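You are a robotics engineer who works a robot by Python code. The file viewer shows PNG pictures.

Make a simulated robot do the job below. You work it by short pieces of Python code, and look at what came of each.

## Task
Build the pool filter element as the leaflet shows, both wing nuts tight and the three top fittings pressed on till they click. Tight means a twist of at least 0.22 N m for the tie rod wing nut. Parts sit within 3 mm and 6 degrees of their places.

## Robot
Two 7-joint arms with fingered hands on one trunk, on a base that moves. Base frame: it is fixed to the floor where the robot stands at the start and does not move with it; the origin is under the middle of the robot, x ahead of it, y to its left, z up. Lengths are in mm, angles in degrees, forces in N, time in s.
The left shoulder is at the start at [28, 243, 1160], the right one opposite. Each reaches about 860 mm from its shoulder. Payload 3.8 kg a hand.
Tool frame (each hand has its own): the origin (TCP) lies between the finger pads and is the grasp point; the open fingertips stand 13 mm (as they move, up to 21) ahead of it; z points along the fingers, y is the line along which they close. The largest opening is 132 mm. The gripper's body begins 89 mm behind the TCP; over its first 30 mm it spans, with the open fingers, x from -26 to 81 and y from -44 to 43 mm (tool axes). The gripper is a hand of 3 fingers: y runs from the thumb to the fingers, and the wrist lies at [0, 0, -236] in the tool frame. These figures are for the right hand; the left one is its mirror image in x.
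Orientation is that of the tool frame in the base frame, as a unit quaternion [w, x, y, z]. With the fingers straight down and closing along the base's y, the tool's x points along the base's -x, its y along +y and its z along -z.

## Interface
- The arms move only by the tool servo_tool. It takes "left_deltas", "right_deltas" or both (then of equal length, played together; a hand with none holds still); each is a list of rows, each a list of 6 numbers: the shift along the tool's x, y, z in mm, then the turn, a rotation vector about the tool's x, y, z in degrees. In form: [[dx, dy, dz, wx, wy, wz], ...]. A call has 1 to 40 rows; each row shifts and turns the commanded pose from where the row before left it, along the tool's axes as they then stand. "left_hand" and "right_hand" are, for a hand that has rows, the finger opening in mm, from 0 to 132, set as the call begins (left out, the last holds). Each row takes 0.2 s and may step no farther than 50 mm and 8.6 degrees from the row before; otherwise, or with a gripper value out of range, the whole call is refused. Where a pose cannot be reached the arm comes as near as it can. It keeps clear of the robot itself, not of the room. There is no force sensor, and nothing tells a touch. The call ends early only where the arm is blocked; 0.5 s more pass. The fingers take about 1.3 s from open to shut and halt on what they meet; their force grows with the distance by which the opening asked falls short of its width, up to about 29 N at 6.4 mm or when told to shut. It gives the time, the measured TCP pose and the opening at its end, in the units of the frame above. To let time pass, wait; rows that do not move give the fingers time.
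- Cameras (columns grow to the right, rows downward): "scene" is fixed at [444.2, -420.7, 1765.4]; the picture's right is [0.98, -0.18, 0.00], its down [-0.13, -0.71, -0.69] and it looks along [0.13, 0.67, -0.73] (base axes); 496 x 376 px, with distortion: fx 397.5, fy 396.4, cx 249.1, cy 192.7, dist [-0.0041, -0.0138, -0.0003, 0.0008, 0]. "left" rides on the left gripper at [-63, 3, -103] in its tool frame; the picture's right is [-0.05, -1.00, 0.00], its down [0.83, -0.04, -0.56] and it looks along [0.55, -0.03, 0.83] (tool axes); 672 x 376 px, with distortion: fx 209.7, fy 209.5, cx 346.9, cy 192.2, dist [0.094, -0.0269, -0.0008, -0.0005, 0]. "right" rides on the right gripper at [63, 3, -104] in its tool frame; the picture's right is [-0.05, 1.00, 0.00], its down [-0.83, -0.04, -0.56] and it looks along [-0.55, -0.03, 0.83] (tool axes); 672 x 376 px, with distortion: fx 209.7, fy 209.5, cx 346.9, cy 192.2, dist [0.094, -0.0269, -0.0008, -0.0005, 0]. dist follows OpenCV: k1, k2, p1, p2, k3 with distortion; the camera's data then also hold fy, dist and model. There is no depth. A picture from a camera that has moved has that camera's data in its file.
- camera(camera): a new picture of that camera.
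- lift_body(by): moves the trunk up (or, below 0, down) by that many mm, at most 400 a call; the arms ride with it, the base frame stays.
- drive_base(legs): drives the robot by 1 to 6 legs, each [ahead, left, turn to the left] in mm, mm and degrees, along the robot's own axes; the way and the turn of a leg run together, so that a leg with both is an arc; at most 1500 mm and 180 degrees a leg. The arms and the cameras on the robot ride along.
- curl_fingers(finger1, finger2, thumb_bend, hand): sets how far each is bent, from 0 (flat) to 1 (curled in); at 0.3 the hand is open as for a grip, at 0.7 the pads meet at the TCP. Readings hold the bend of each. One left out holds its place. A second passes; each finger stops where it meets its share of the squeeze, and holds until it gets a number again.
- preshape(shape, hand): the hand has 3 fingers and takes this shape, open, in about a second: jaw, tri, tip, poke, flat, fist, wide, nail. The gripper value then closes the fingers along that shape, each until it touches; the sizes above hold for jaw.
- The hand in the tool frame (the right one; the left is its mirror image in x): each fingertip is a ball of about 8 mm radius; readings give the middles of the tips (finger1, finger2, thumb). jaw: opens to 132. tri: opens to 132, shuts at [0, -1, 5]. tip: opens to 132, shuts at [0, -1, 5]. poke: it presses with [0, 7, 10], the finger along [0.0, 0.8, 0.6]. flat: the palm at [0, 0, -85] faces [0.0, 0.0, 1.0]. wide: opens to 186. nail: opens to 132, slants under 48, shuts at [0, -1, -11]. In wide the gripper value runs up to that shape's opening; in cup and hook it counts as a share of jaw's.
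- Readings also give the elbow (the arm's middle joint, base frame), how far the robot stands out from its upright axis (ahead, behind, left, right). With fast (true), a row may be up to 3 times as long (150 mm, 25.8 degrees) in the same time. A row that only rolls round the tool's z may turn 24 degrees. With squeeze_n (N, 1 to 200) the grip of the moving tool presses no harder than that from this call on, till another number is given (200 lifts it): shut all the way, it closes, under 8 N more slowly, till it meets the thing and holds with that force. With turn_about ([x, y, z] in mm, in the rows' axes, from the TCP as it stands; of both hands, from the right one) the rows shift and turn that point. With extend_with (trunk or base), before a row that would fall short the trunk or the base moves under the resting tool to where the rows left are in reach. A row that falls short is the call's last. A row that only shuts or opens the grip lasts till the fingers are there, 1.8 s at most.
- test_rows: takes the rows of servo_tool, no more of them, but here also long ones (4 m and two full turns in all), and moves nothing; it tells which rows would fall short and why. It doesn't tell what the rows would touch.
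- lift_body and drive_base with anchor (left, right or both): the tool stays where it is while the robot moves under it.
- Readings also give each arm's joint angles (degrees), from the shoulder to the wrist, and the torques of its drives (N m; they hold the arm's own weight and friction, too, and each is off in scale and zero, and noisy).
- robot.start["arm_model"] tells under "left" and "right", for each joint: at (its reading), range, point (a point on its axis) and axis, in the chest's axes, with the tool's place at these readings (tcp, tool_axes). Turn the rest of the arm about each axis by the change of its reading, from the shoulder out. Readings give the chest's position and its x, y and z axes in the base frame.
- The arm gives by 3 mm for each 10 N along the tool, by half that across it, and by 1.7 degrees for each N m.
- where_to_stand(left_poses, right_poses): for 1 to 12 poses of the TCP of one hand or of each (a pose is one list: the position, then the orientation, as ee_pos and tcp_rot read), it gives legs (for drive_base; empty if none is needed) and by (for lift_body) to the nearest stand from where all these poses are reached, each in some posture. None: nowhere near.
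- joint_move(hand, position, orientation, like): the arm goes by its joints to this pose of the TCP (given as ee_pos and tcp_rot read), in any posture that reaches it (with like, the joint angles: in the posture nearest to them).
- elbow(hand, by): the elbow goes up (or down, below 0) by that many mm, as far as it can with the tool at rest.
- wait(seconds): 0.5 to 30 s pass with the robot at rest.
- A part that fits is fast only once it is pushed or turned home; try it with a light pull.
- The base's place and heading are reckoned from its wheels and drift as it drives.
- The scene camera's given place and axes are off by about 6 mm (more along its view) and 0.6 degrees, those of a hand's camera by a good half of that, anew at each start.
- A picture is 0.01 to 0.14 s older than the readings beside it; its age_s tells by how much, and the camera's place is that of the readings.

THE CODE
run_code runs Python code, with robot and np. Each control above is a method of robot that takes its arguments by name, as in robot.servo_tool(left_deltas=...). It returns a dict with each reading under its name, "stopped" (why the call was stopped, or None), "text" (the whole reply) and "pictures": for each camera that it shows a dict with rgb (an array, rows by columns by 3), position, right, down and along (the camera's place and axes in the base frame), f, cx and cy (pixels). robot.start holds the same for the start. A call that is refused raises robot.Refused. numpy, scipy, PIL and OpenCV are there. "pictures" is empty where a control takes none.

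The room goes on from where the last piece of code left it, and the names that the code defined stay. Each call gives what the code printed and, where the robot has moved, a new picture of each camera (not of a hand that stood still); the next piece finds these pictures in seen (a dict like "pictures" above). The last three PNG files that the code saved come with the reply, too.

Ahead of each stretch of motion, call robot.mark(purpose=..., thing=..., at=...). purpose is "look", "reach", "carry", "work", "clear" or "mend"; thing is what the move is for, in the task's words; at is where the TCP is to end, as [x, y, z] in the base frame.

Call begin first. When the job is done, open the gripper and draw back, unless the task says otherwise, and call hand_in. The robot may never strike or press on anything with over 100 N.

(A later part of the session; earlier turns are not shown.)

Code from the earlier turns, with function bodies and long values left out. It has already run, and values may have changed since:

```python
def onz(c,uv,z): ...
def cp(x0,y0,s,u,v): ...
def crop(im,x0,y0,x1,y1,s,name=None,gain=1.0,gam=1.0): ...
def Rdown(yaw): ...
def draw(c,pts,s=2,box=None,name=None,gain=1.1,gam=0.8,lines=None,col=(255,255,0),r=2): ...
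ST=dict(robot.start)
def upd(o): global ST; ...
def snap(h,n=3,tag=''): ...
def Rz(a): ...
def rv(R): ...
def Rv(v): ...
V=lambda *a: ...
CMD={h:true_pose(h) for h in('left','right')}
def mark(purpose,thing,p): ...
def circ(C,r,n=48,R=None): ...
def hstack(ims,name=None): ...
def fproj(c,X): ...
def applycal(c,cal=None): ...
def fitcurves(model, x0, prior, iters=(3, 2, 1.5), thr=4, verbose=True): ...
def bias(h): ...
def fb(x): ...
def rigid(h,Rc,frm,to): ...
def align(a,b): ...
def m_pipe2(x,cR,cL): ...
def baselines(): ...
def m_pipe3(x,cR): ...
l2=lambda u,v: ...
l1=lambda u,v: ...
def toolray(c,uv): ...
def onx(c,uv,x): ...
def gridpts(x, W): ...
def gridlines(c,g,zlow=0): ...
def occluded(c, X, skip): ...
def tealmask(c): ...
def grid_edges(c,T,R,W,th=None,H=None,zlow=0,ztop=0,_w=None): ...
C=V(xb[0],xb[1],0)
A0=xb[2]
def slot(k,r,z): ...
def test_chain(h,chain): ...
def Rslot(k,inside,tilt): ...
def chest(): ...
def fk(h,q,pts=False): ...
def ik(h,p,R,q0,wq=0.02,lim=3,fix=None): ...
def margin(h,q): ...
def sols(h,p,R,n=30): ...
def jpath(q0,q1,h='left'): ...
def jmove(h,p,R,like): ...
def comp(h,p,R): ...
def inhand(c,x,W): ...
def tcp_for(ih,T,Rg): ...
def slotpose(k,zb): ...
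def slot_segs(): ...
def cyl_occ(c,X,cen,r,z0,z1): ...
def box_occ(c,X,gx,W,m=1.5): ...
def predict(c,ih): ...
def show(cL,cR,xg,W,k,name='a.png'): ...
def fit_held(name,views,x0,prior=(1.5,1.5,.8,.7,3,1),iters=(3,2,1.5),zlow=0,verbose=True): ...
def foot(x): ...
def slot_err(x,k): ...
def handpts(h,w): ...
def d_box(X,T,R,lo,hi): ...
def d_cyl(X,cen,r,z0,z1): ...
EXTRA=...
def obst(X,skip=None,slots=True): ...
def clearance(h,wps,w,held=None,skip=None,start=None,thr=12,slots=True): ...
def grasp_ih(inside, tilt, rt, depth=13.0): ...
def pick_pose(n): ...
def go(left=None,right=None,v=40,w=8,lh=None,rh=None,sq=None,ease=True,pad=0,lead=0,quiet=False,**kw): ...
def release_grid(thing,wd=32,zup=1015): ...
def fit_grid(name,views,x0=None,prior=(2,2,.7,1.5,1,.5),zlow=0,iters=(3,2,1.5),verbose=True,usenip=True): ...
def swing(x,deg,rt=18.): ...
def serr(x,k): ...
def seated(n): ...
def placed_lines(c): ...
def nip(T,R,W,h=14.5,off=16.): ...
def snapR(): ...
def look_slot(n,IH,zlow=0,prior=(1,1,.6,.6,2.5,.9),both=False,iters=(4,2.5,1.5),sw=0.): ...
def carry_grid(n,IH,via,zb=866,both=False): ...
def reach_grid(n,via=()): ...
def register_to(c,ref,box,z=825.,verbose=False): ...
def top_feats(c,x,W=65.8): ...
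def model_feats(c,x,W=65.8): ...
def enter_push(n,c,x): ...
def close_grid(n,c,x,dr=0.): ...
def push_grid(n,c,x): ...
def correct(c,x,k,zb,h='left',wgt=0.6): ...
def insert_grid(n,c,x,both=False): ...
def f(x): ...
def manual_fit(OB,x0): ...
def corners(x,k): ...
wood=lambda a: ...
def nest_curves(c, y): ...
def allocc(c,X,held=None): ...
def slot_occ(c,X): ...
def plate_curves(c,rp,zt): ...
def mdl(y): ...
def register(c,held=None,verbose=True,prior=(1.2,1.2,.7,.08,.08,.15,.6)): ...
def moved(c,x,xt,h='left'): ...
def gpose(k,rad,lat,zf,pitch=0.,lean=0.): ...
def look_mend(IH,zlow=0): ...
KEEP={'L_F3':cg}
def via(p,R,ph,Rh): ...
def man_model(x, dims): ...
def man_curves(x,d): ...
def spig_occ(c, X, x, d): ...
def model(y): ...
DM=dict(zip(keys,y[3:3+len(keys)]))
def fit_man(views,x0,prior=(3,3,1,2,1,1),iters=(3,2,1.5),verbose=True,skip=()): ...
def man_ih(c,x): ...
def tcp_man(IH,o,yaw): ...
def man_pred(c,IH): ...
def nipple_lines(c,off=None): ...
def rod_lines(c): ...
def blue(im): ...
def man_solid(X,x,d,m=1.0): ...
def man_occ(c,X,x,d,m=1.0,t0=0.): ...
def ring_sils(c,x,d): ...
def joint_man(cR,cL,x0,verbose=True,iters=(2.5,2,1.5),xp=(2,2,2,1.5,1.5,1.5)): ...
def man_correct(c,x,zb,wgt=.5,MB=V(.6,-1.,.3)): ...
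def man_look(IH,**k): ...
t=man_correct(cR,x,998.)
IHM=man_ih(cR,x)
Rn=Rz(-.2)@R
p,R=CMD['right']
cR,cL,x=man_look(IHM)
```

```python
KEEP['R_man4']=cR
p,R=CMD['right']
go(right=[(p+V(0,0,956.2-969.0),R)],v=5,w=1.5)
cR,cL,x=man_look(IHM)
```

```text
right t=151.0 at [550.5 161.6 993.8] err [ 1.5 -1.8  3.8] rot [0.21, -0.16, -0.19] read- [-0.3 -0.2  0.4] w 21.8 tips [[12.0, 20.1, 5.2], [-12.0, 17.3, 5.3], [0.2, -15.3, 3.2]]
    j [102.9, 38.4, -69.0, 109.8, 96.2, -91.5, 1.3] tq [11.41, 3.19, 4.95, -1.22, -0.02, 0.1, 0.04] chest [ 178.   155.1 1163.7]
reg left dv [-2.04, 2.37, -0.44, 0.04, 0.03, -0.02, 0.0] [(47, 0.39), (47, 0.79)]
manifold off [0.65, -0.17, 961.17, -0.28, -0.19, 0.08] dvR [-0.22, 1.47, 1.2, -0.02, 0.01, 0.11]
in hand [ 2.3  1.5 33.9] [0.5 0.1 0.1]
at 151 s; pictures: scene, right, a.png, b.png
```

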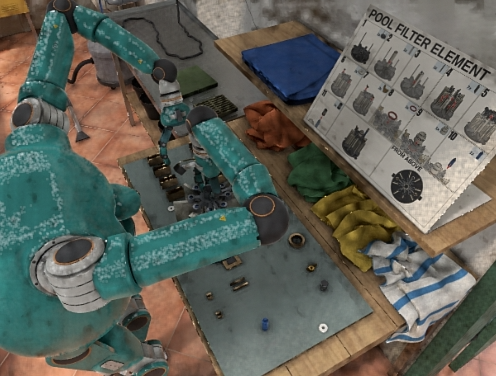

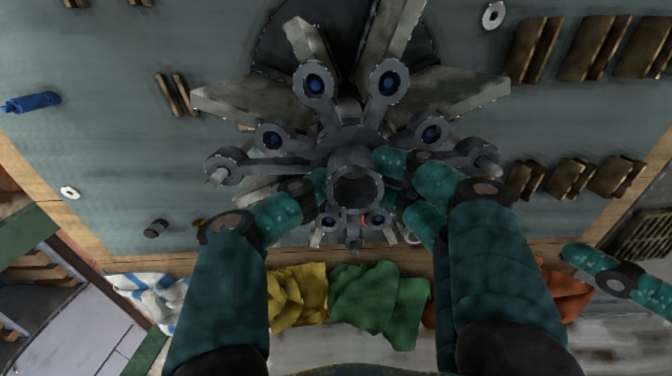

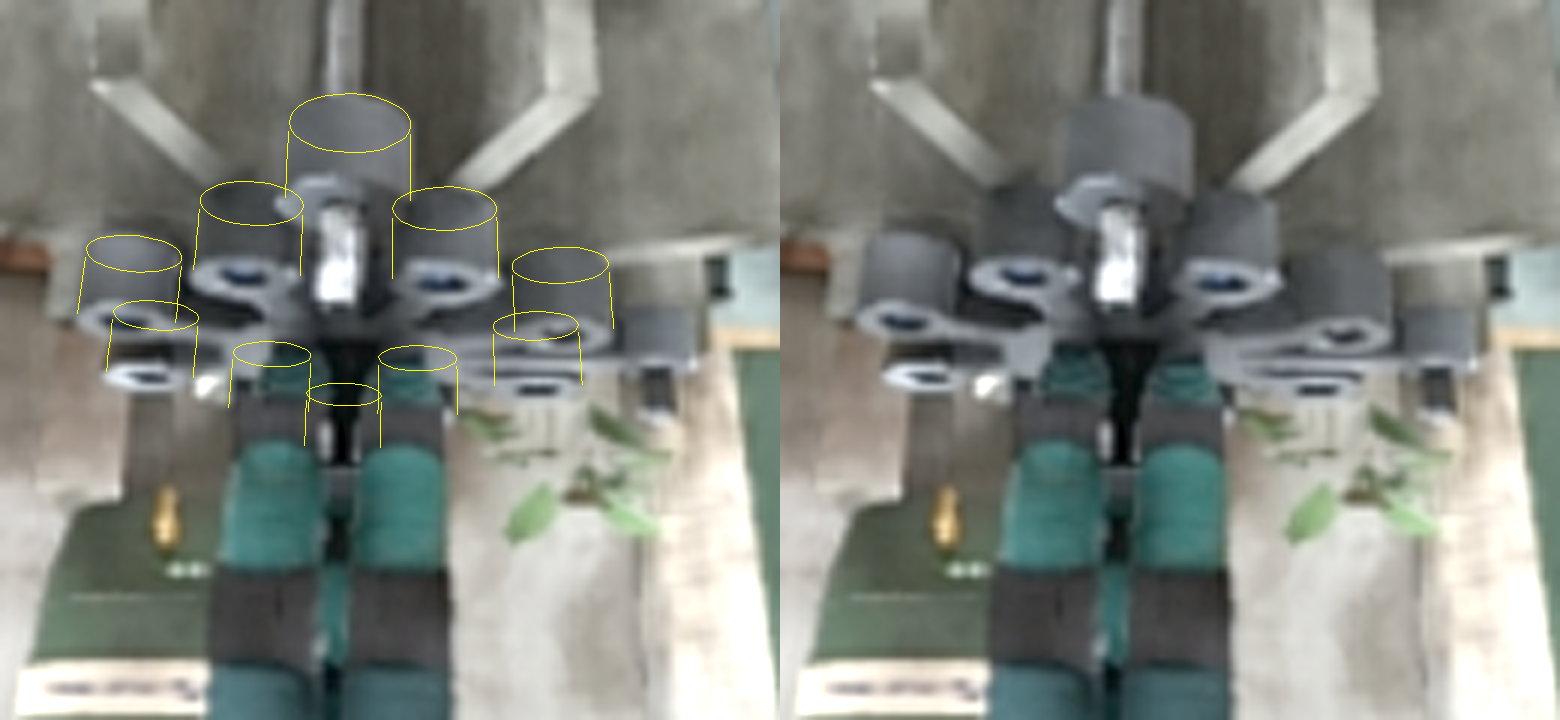

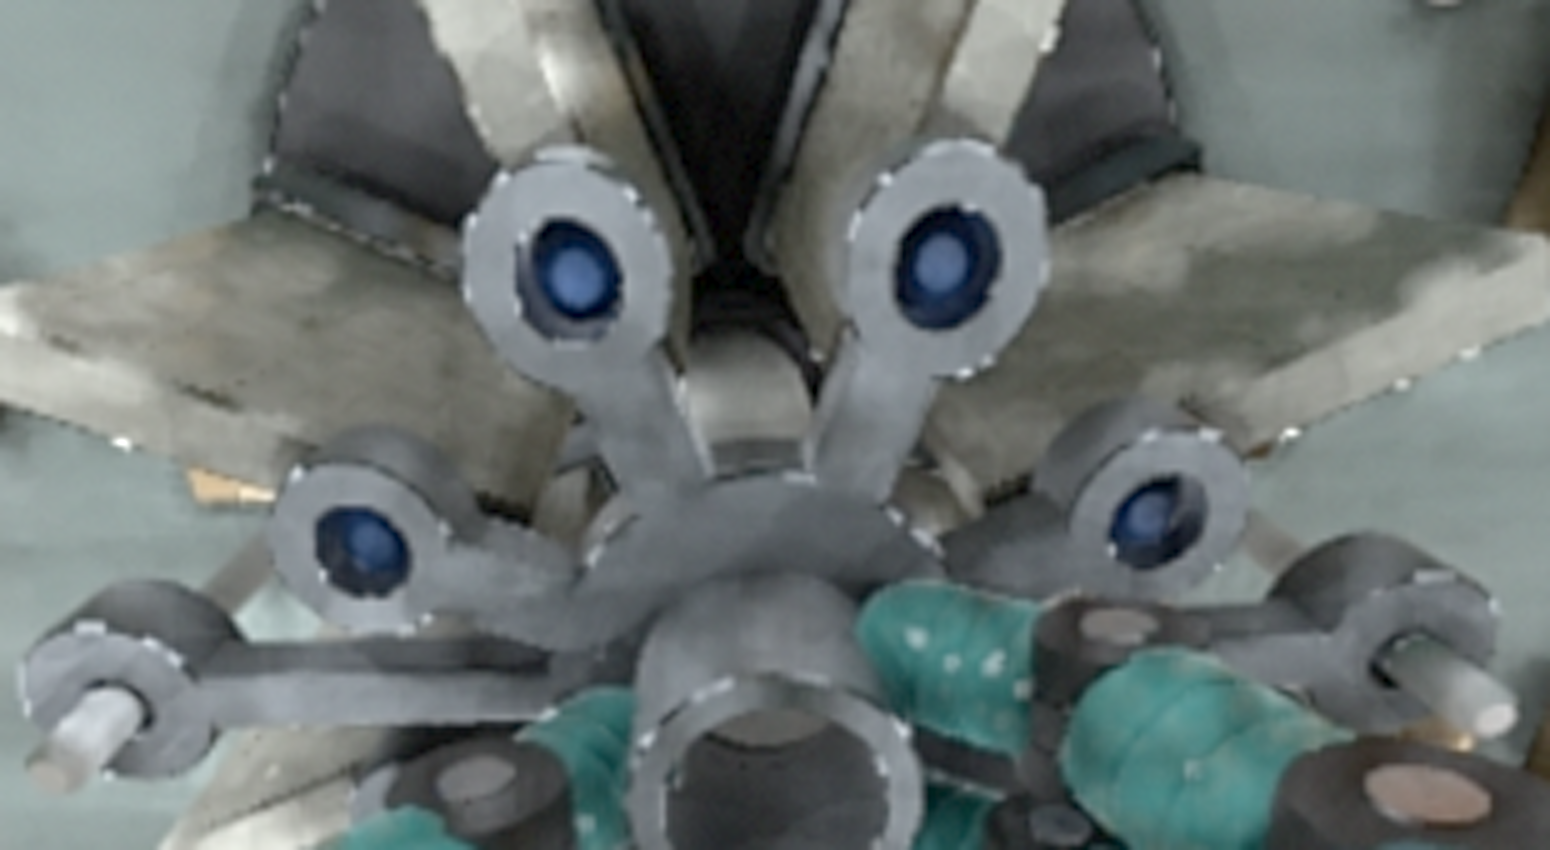

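```python
KEEP['R_man5']=cR;KEEP['L_man5']=cL;XMAN=x.copy()
for k in ('manifold','spigot'): print(k,EXTRA.get(k))
print(EXTRA.keys())
p,R=CMD['right'];W1=V(665.8,-239.6,811.7)
mark('clear','manifold',(p[0],p[1],1040))
go(right=[(V(p[0],p[1],1035),R)],rh=46,lead=2,v=30,quiet=True)
cR=applycal(snap('right'));KEEP['R_man6']=cR;KEEP['L_man6']=applycal(snap('left'))
mark('reach','washer',W1+V(0,0,8))
go(right=[(V(570,30,1050),Rdown(0),50),(V(W1[0],W1[1],900),Rdown(0))],v=48)
o=upd(robot.preshape(shape='nail',hand='right'));print(o['right_fingertips'],o['right_grip_width'],o['right_bend'])
cR=applycal(snap('right'));KEEP['R_w1a']=cR
```

```text
manifold (array([597., -77.,   0.]), 90, 809, 827)
spigot (array([597., -77.,   0.]), 20, 809, 856)
dict_keys(['outlet', 'manifold', 'spigot', 'tube', 'ring'])
right t=155.8 at [ 666.7 -238.1  901. ] err [0.9 1.5 1. ] rot [-0.11, -0.05, 0.31] read- [ 1.2 -0.7 -0.7] w 46.7 tips [[12.1, 30.8, 5.6], [-11.4, 31.8, 4.9], [-0.6, -33.4, 4.1]]
    j [76.0, 81.0, -67.0, 92.5, 93.0, -81.0, -61.1] tq [11.04, 8.79, 6.92, -0.85, -0.07, -0.1, 0.07] chest [ 180.6  156.2 1162.7]
[[11.9, 72.6, 5.8], [-12.4, 73.6, 6.1], [0.0, -73.3, 5.0]] 124.9 [0.31, 0.3, 0.32]
at 157 s; pictures: scene, right
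```

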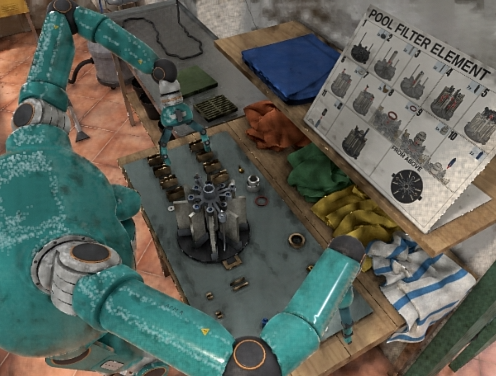

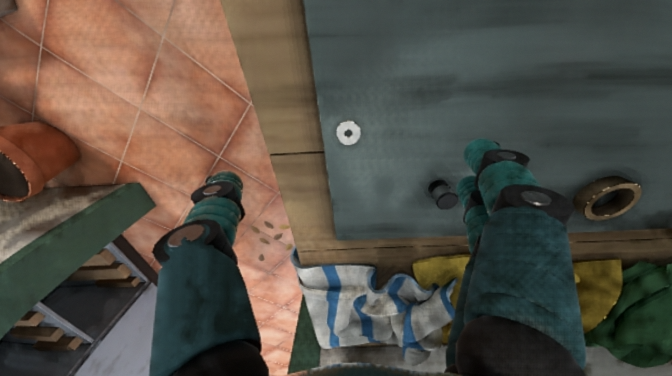

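```python
def fit_washer(c,p0,prior=(3,3,.3,1,1,.01,.01),r0=(11,3.4),iters=(4,2.5,1.5),verbose=True,mask=True,x0=None):
    mk=tealmask(c) if mask else None
    X=circ(p0,10,33);U=fproj(c,X);T=np.gradient(U,axis=0);N=np.c_[T[:,1],-T[:,0]];sg=1 if ((U-U.mean(0))*N).sum()>0 else -1
    def model(y):
        R=Rv(V(y[5],y[6],0))
        return [(c,circ(y[:3],y[3],65,R),dict(mask=mk,tang=.7,thr=8,sign=-sg)),(c,circ(y[:3],y[4],25,R),dict(mask=mk,tang=.4,thr=8,sign=sg))]
    return fitcurves(model,np.r_[p0,r0,0,0] if x0 is None else x0,prior,iters=iters,verbose=verbose)
def wlines(y):
    R=Rv(V(y[5],y[6],0));return [circ(y[:3],y[3],65,R),circ(y[:3],y[4],25,R)]
y=fit_washer(cR,onz(cR,V(348,133),811.5))
W1=y[:3].copy()
for k in ('manifold','spigot'): EXTRA.pop(k)
b=bias('right');print(b)
go(right=[(V(W1[0],W1[1]+.5,845)-V(.7,.5,.7),Rdown(0))],rh=32,v=20,pad=3)
print(ST['right_fingertips'],ST['right_bend'])
cR=applycal(snap('right'));KEEP['R_w1b']=cR
y=fit_washer(cR,W1);print((y[:3]-cR['tool'][0])@cR['tool'][1])
draw(cR,None,5,(230,90,490,270),'a.png',1.3,.75,lines=wlines(y));
```

```text
[666.07, -237.64, 811.5, 10.96, 3.41, 0.0, -0.0] +- [0.14, 0.11, 0.3, 0.09, 0.14, 0.01, 0.01] [(0, 65, 0.03, 0.15), (1, 25, 0.01, 0.1)]
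[0.9 1.5 1. ]
right t=158.7 at [ 667.5 -238.9  845.6] err [ 2.1 -1.2  1.3] rot [-0.23, -0.07, 0.25] read- [-0.6  0.9  0.2] w 30.9 tips [[12.1, 24.9, -10.8], [-12.2, 25.5, -10.7], [-0.2, -27.9, -12.1]]
    j [71.2, 77.7, -68.3, 90.5, 89.4, -75.4, -61.0] tq [11.43, 9.93, 6.87, -0.66, 0.04, -0.18, 0.02] chest [ 180.6  156.2 1162.7]
[[12.1, 24.9, -10.8], [-12.2, 25.5, -10.7], [-0.2, -27.9, -12.1]] [0.65, 0.65, 0.43]
[667.05, -239.46, 811.5, 10.98, 3.5, -0.0, 0.0] +- [0.16, 0.09, 0.3, 0.08, 0.12, 0.01, 0.01] [(0, 65, -0.02, 0.2), (1, 25, 0.01, 0.19)]
[ 0.5 -0.5 34.1]
at 159 s; pictures: scene, right, a.png
```

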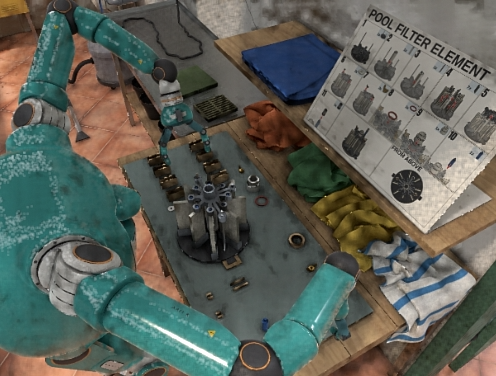

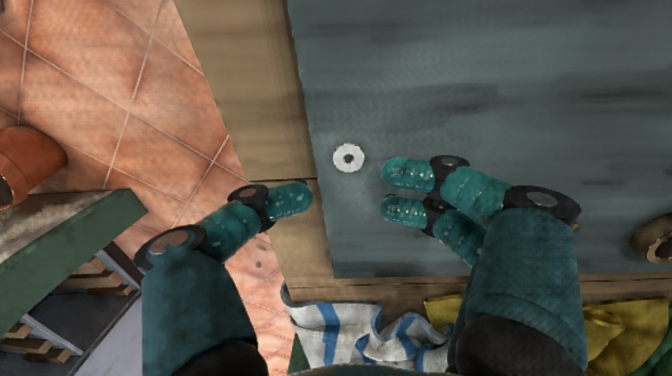

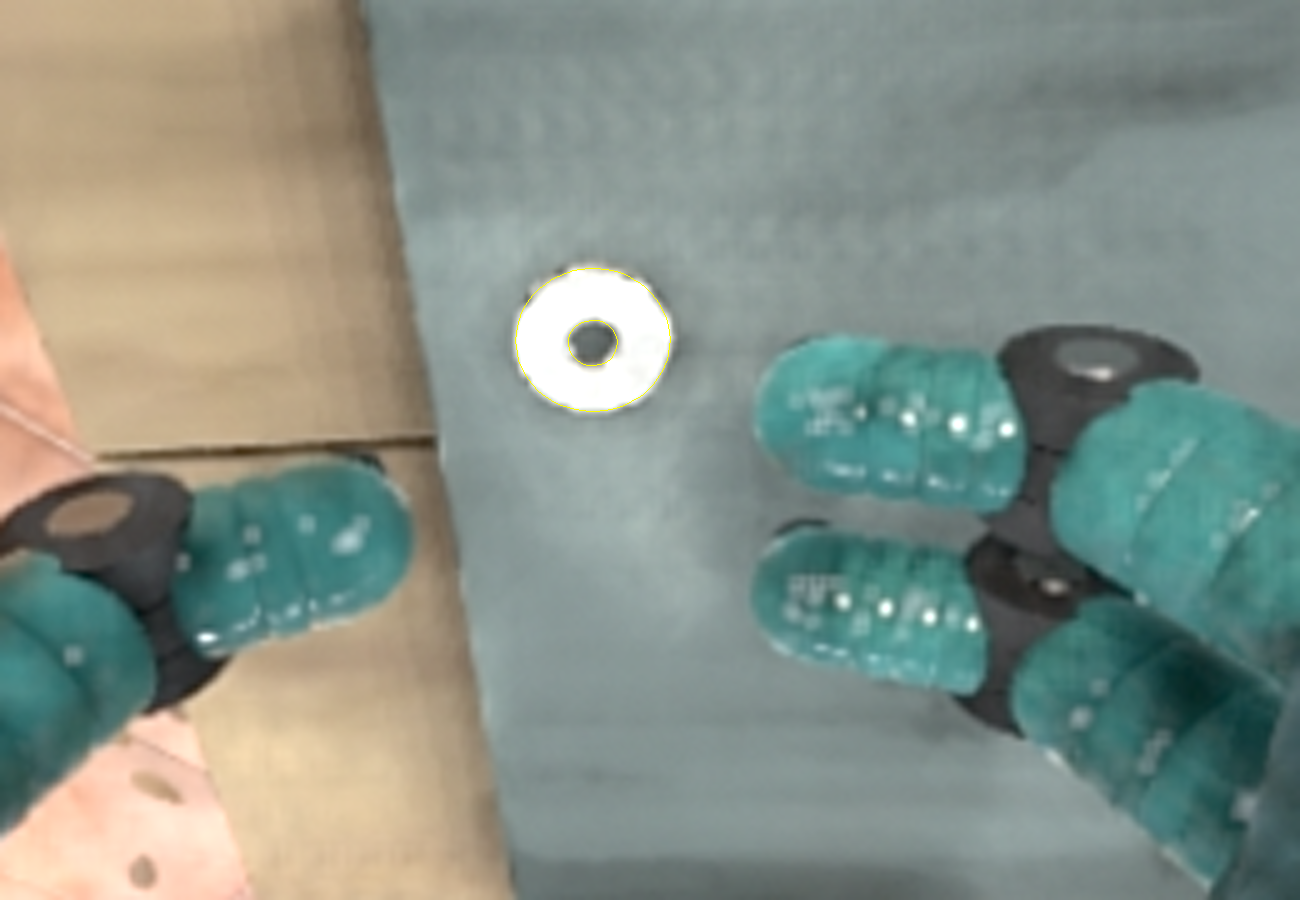

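```python
pc,Rc=cR['tool']
for nm,u in (('thumb nail inner',(383,468)),('thumb nail outer',(330,456)),('f2 nail inner',(775,533)),('f2 outer',(830,522)),('f1',(800,342))):
    print(nm,[np.round((onz(cR,cp(230,90,5,*u),pc[2]-z)-pc)@Rc,1).tolist() for z in (-5,-3,-1)])
for u in ((400,200),(440,460),(480,700)): print('mat edge',onz(cR,cp(230,90,5,*u),809)-y[:3])
tips=np.array(ST['right_fingertips'])
draw(cR,pc+tips@Rc.T,12,(275,140,425,235),'a.png',1.6,.6);
```

```text
thumb nail inner [[4.8, -23.6, -4.9], [3.6, -24.1, -2.9], [2.4, -24.6, -0.9]]
thumb nail outer [[6.6, -29.1, -4.9], [5.5, -29.7, -2.9], [4.3, -30.3, -0.9]]
f2 nail inner [[-6.5, 19.7, -5.1], [-7.9, 20.1, -3.1], [-9.3, 20.4, -1.1]]
f2 outer [[-5.3, 25.8, -5.1], [-6.7, 26.3, -3.1], [-8.1, 26.8, -1.1]]
f1 [[17.1, 21.3, -5.1], [16.2, 21.6, -3.1], [15.3, 22.0, -1.1]]
mat edge [-20.7 -24.6  -2.5]
mat edge [ 19.5 -24.8  -2.5]
mat edge [ 70.6 -24.3  -2.5]
at 159 s; pictures: a.png
```

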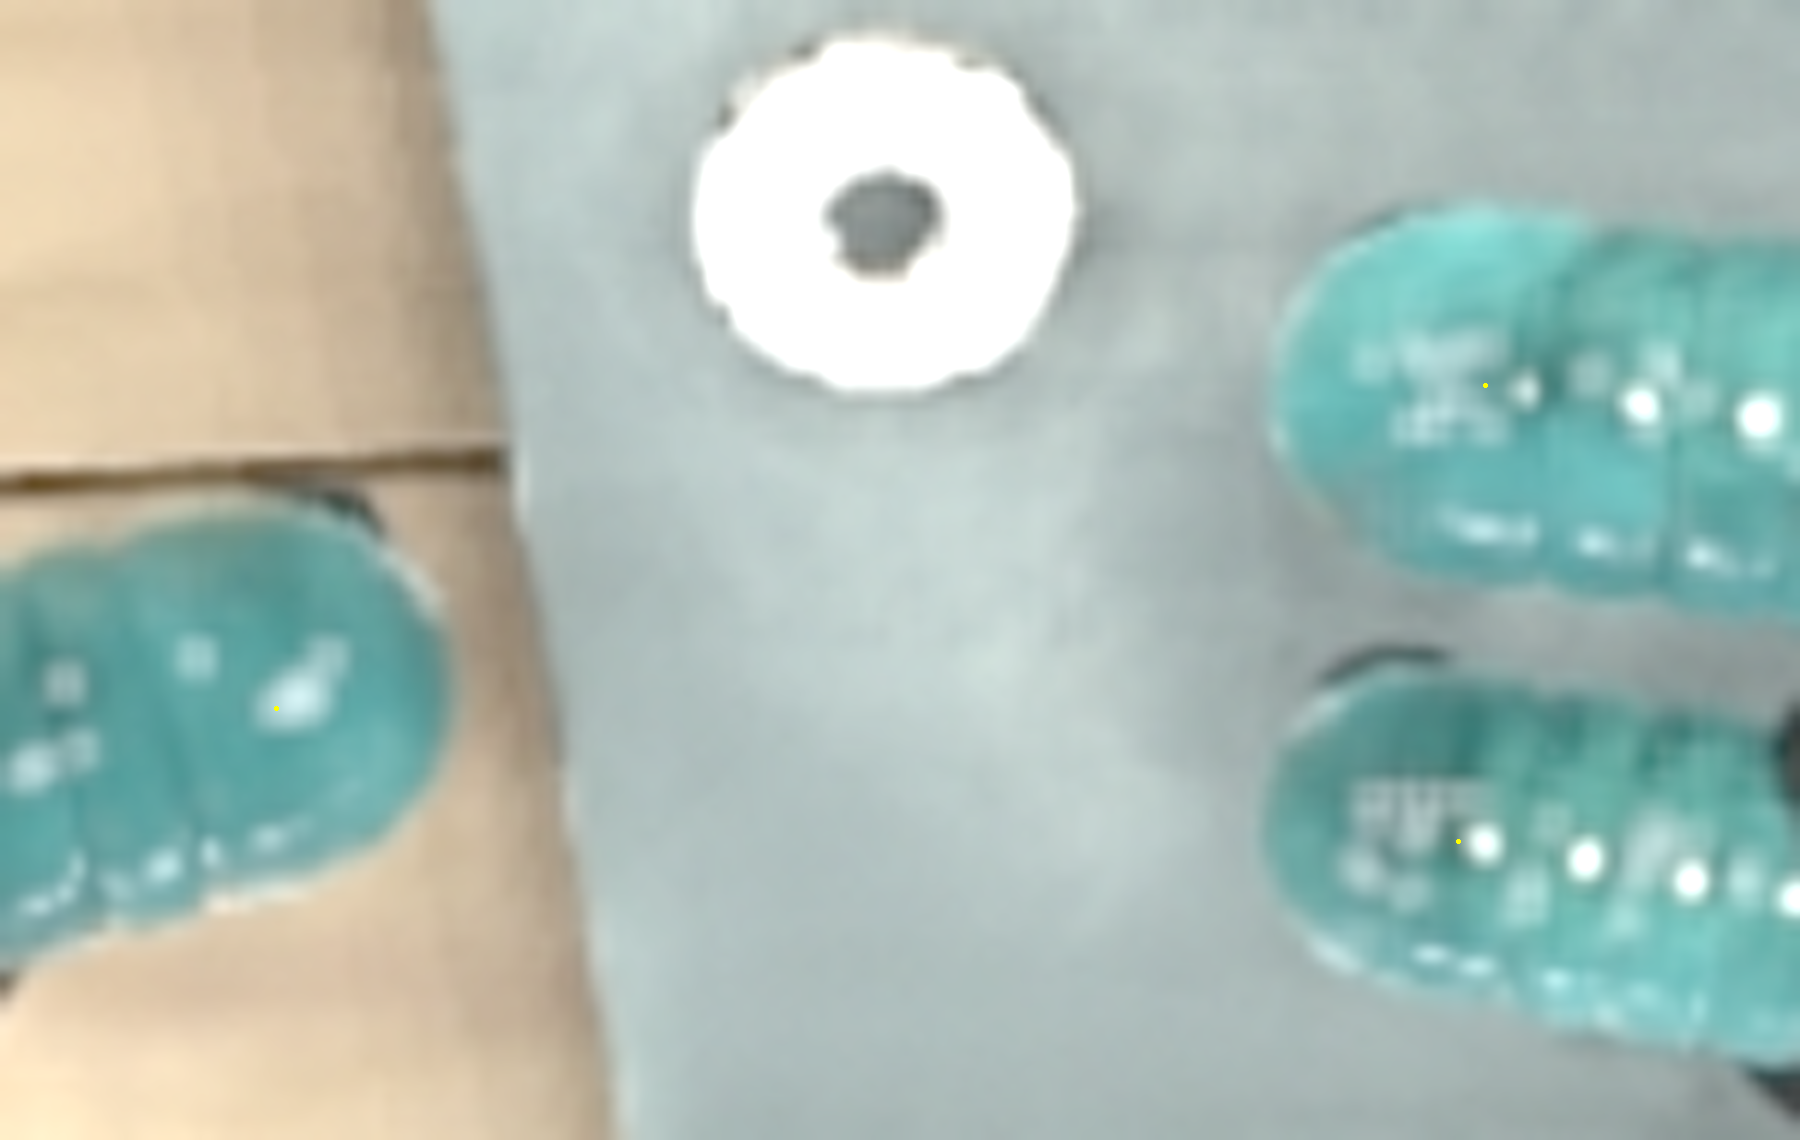

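```python
W1=y[:3].copy();p,R=CMD['right'];pc=cR['tool'][0]
tgt=V(W1[0],W1[1]+2.3,804.2);e=pc-p;e=.5*e+.5*V(1.2,-.3,1.)
go(right=[(V(tgt[0],tgt[1],822)-e,R,8),(tgt-e,R)],v=12)
cR=applycal(snap('right'));KEEP['R_w1c']=cR
y=fit_washer(cR,W1,prior=(3,3,3,.05,.3,.01,.01));print((y[:3]-cR['tool'][0])@cR['tool'][1])
draw(cR,None,8,(270,130,440,250),'a.png',1.3,.75,lines=wlines(y));
```

```text
right t=160.2 at [ 667.3 -237.1  809.4] err [ 1.9 -0.7  6.3] rot [-0.07, -0.27, 0.2] read- [-1.2 -0.5 -2. ] w 32.8 tips [[12.2, 22.5, -11.4], [-11.8, 22.2, -12.3], [0.0, -24.7, -12.6]]
    j [68.4, 74.3, -70.8, 87.3, 87.5, -70.9, -61.6] tq [7.8, 8.05, 3.95, -0.71, -0.14, 0.11, 0.0] chest [ 177.1  156.6 1164.9]
[666.88, -238.86, 813.41, 11.0, 3.82, 0.0, -0.0] +- [0.45, 0.08, 0.69, 0.05, 0.1, 0.01, 0.01] [(0, 65, -0.01, 0.18), (1, 25, 0.01, 0.22)]
[ 0.4 -1.8 -4. ]
at 160 s; pictures: scene, right, a.png
```

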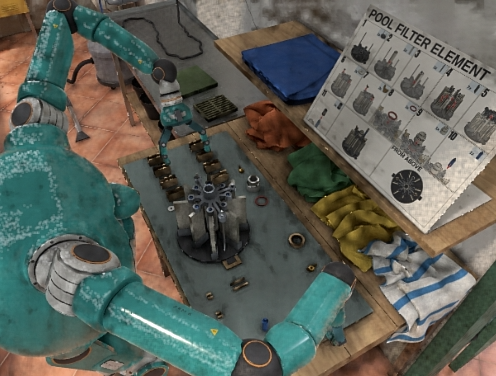

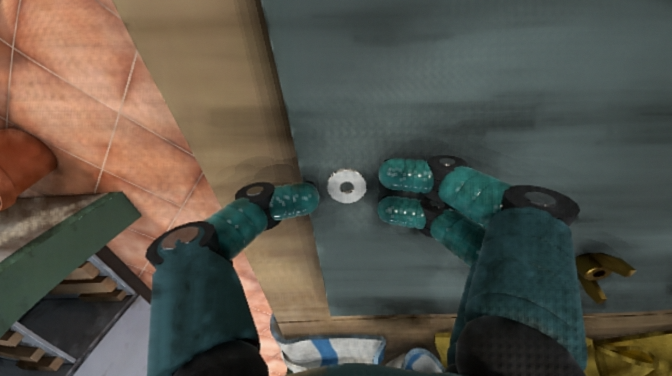

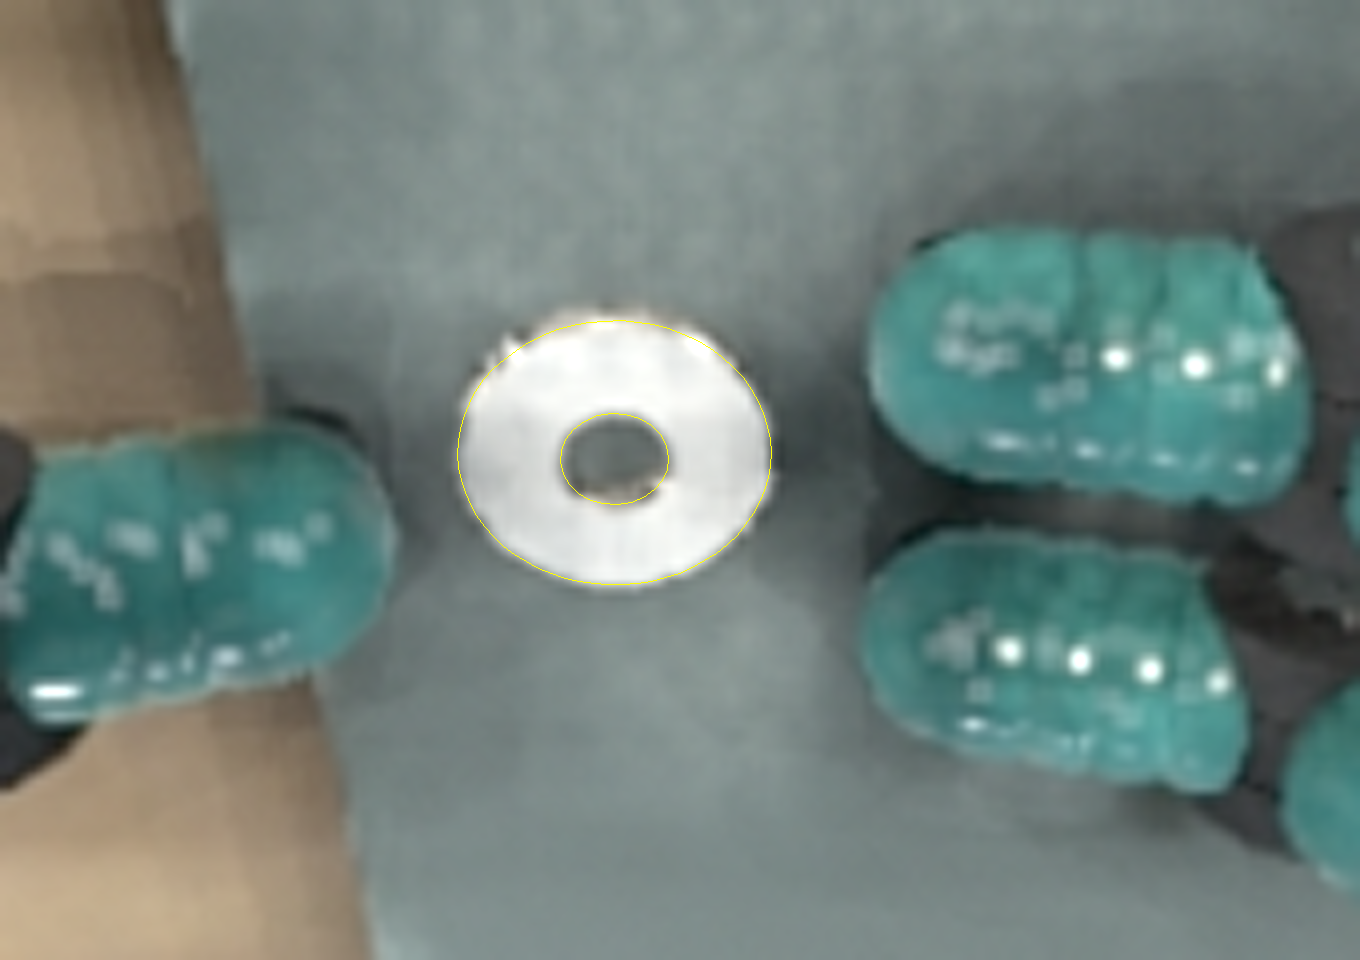

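```python
p,R=CMD['right']
go(right=[(p+V(0,0,3),R)],rh=0,sq=5,pad=6,v=10)
cR=applycal(snap('right'));KEEP['R_w1d']=cR
y=fit_washer(cR,y[:3]+V(0,2,0),prior=(3,3,3,.05,.3,5,5),r0=(11,3.7));print((y[:3]-cR['tool'][0])@cR['tool'][1])
draw(cR,None,8,(270,130,440,250),'a.png',1.3,.75,lines=wlines(y));
```

```text
right t=162.0 at [ 667.3 -236.6  807.3] err [ 1.9 -0.2  1.3] rot [-0.17, -0.1, 0.3] read- [-1.  -1.4  0.5] w 12.1 tips [[12.0, 13.4, -10.3], [-12.0, 11.2, -11.5], [-0.5, -16.8, -11.9]]
    j [68.5, 74.4, -70.8, 87.4, 87.5, -71.1, -61.4] tq [9.86, 8.43, 5.42, -0.54, 0.26, -0.12, -0.02] chest [ 176.4  155.8 1166. ]
[665.62, -237.98, 811.37, 11.0, 3.8, -1.24, -0.44] +- [1.05, 0.15, 1.74, 0.05, 0.1, 2.46, 2.03] [(0, 31, 0.07, 0.27), (1, 25, 0.02, 0.37)]
[ 1.6 -1.4 -4.1]
at 162 s; pictures: scene, right, a.png
```

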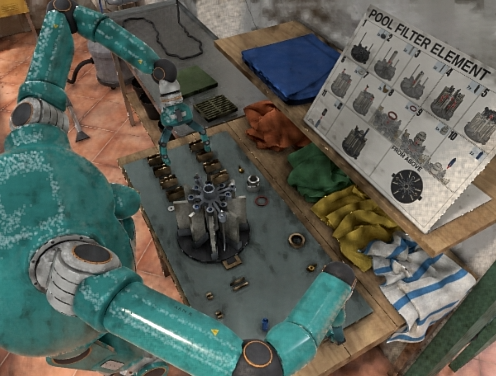

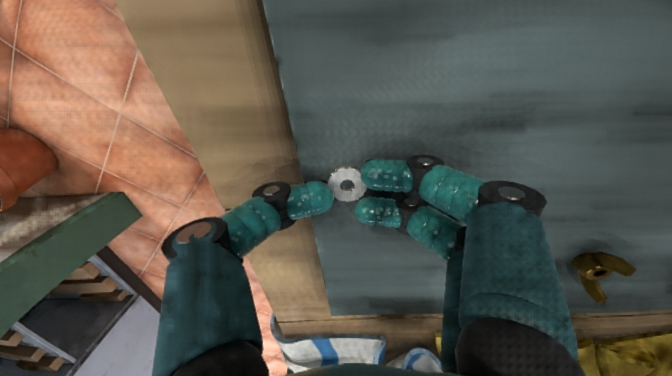

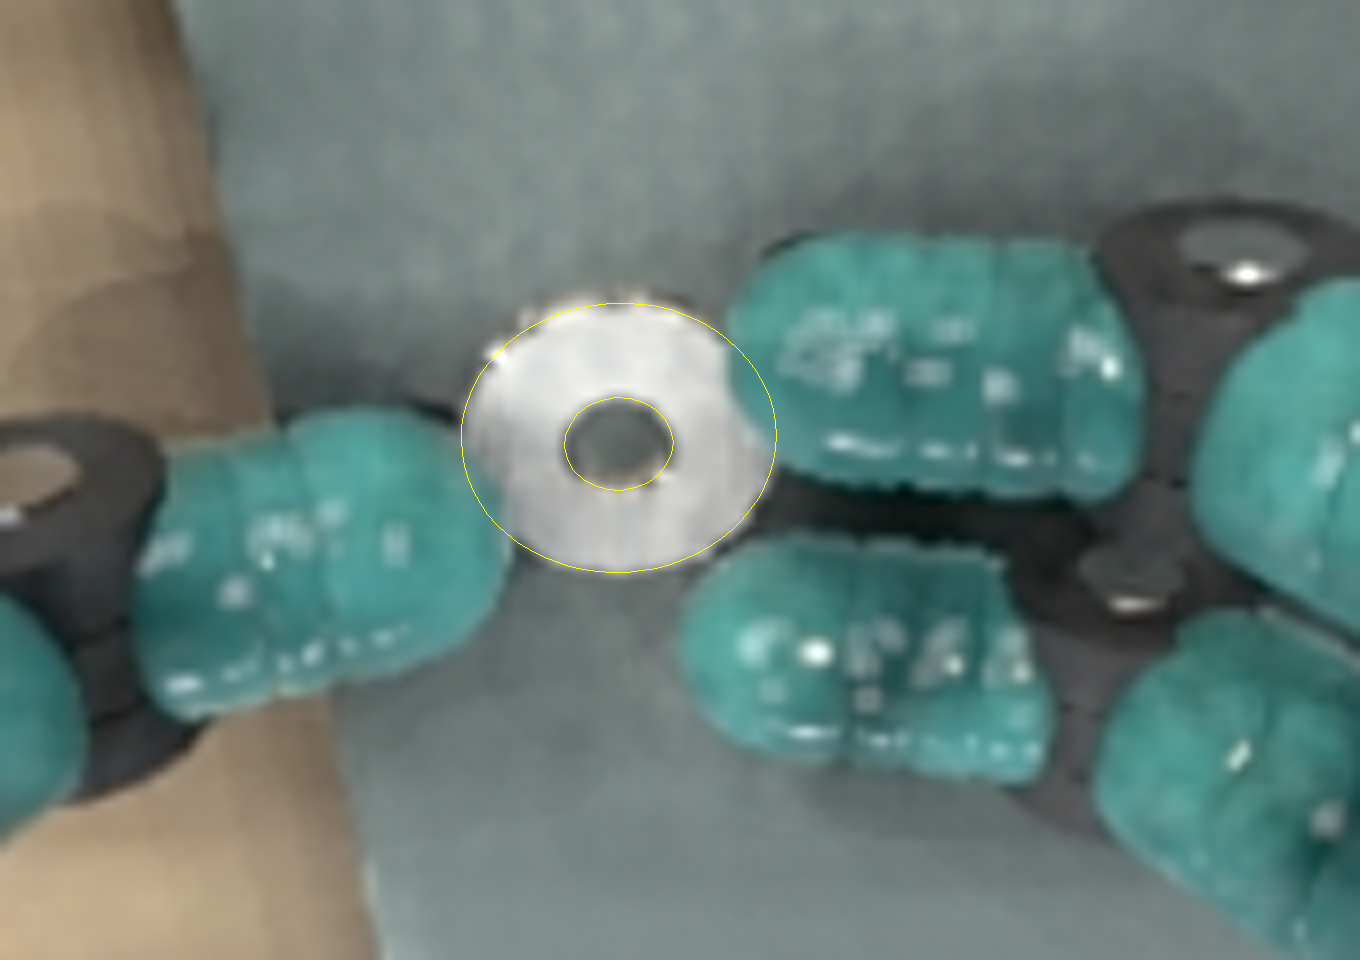

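```python
p,R=CMD['right'];RODR=V(548.6,85.6,995.)
mark('carry','washer',RODR+V(0,0,-14))
go(right=[(p+V(0,0,32),R)],v=8,ease=False)
cR=applycal(snap('right'));KEEP['R_w1e']=cR
y=fit_washer(cR,cR['tool'][0]+cR['tool'][1]@V(1.6,-1.4,-4.1),prior=(3,3,3,.05,.3,5,5),r0=(11,3.7));print((y[:3]-cR['tool'][0])@cR['tool'][1])
draw(cR,None,8,(270,130,440,250),'a.png',1.3,.75,lines=wlines(y));
```

```text
right t=163.3 at [ 666.4 -236.4  838.2] err [ 1.  -0.   0.1] rot [-0.1, 0.1, 0.31] read- [ 0.9 -0.4  0.8] w 11.3 tips [[12.0, 13.4, -10.3], [-12.0, 11.2, -11.5], [-0.5, -16.8, -11.9]]
    j [70.4, 76.7, -69.2, 89.6, 89.0, -74.4, -61.1] tq [11.11, 9.62, 6.81, -0.95, 0.05, -0.16, 0.02] chest [ 176.7  155.6 1166. ]
[663.16, -237.59, 843.51, 11.01, 3.47, -0.2, -3.46] +- [1.07, 0.15, 1.83, 0.05, 0.11, 2.97, 2.4] [(0, 28, 0.04, 0.28), (1, 25, -0.02, 0.52)]
[ 3.2 -1.2 -5.3]
at 163 s; pictures: scene, right, a.png
```

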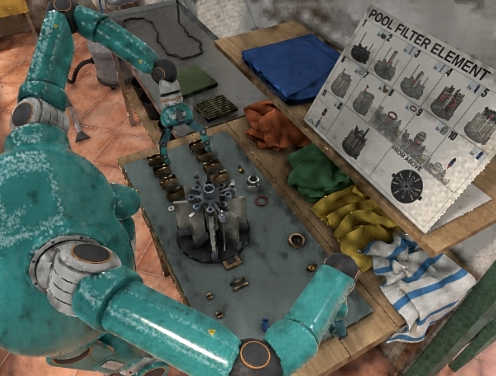

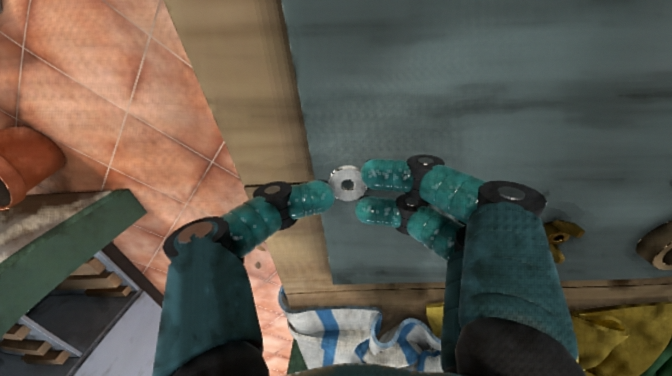

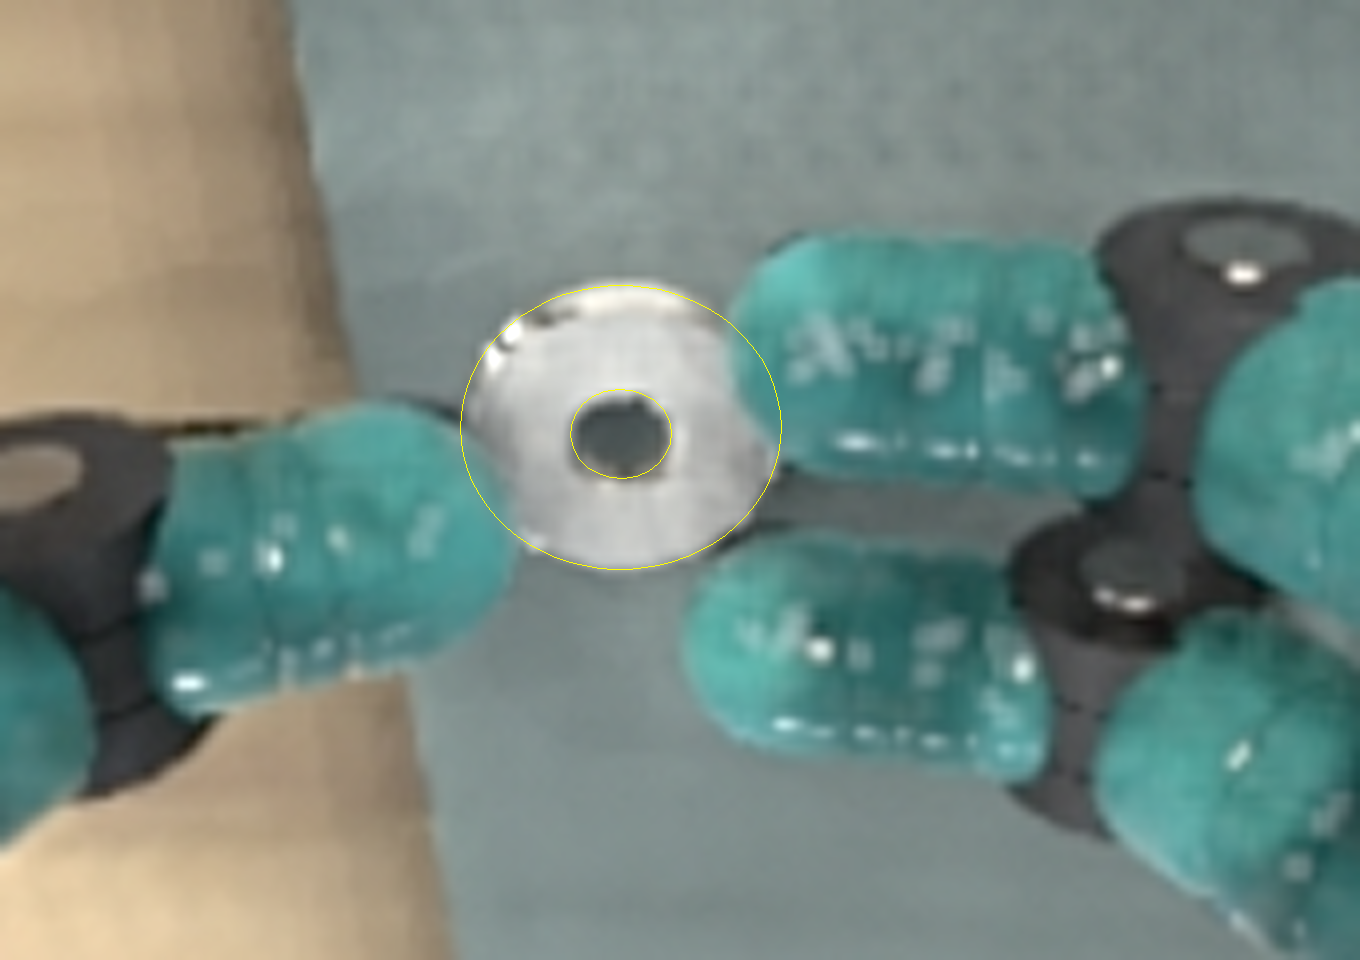

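```python
c6=KEEP['R_man6'];l6=KEEP['L_man6'];l6['dv']=KEEP['L_man3']['dv'].copy();applycal(l6);register(l6,None)
x6=joint_man(c6,l6,XMAN,xp=(1,1,1,.5,.3,.3))
draw(c6,None,6,(220,60,490,200),'a.png',1.5,.7,lines=list(man_curves(x6,DM).values())+rod_lines(c6));
draw(l6,None,10,(280,170,420,260),'b.png',1.3,.75,lines=ring_sils(l6,x6,DM)+rod_lines(l6));
```

```text
reg left dv [-1.82, 2.98, -0.59, 0.05, 0.03, 0.0, 0.0] [(50, 0.4), (42, 0.45)]
manifold off [0.77, -0.39, 960.93, -0.22, -0.13, -0.19] dvR [-0.75, 1.45, -0.08, -0.04, -0.02, -0.03]
at 163 s; pictures: a.png, b.png
```

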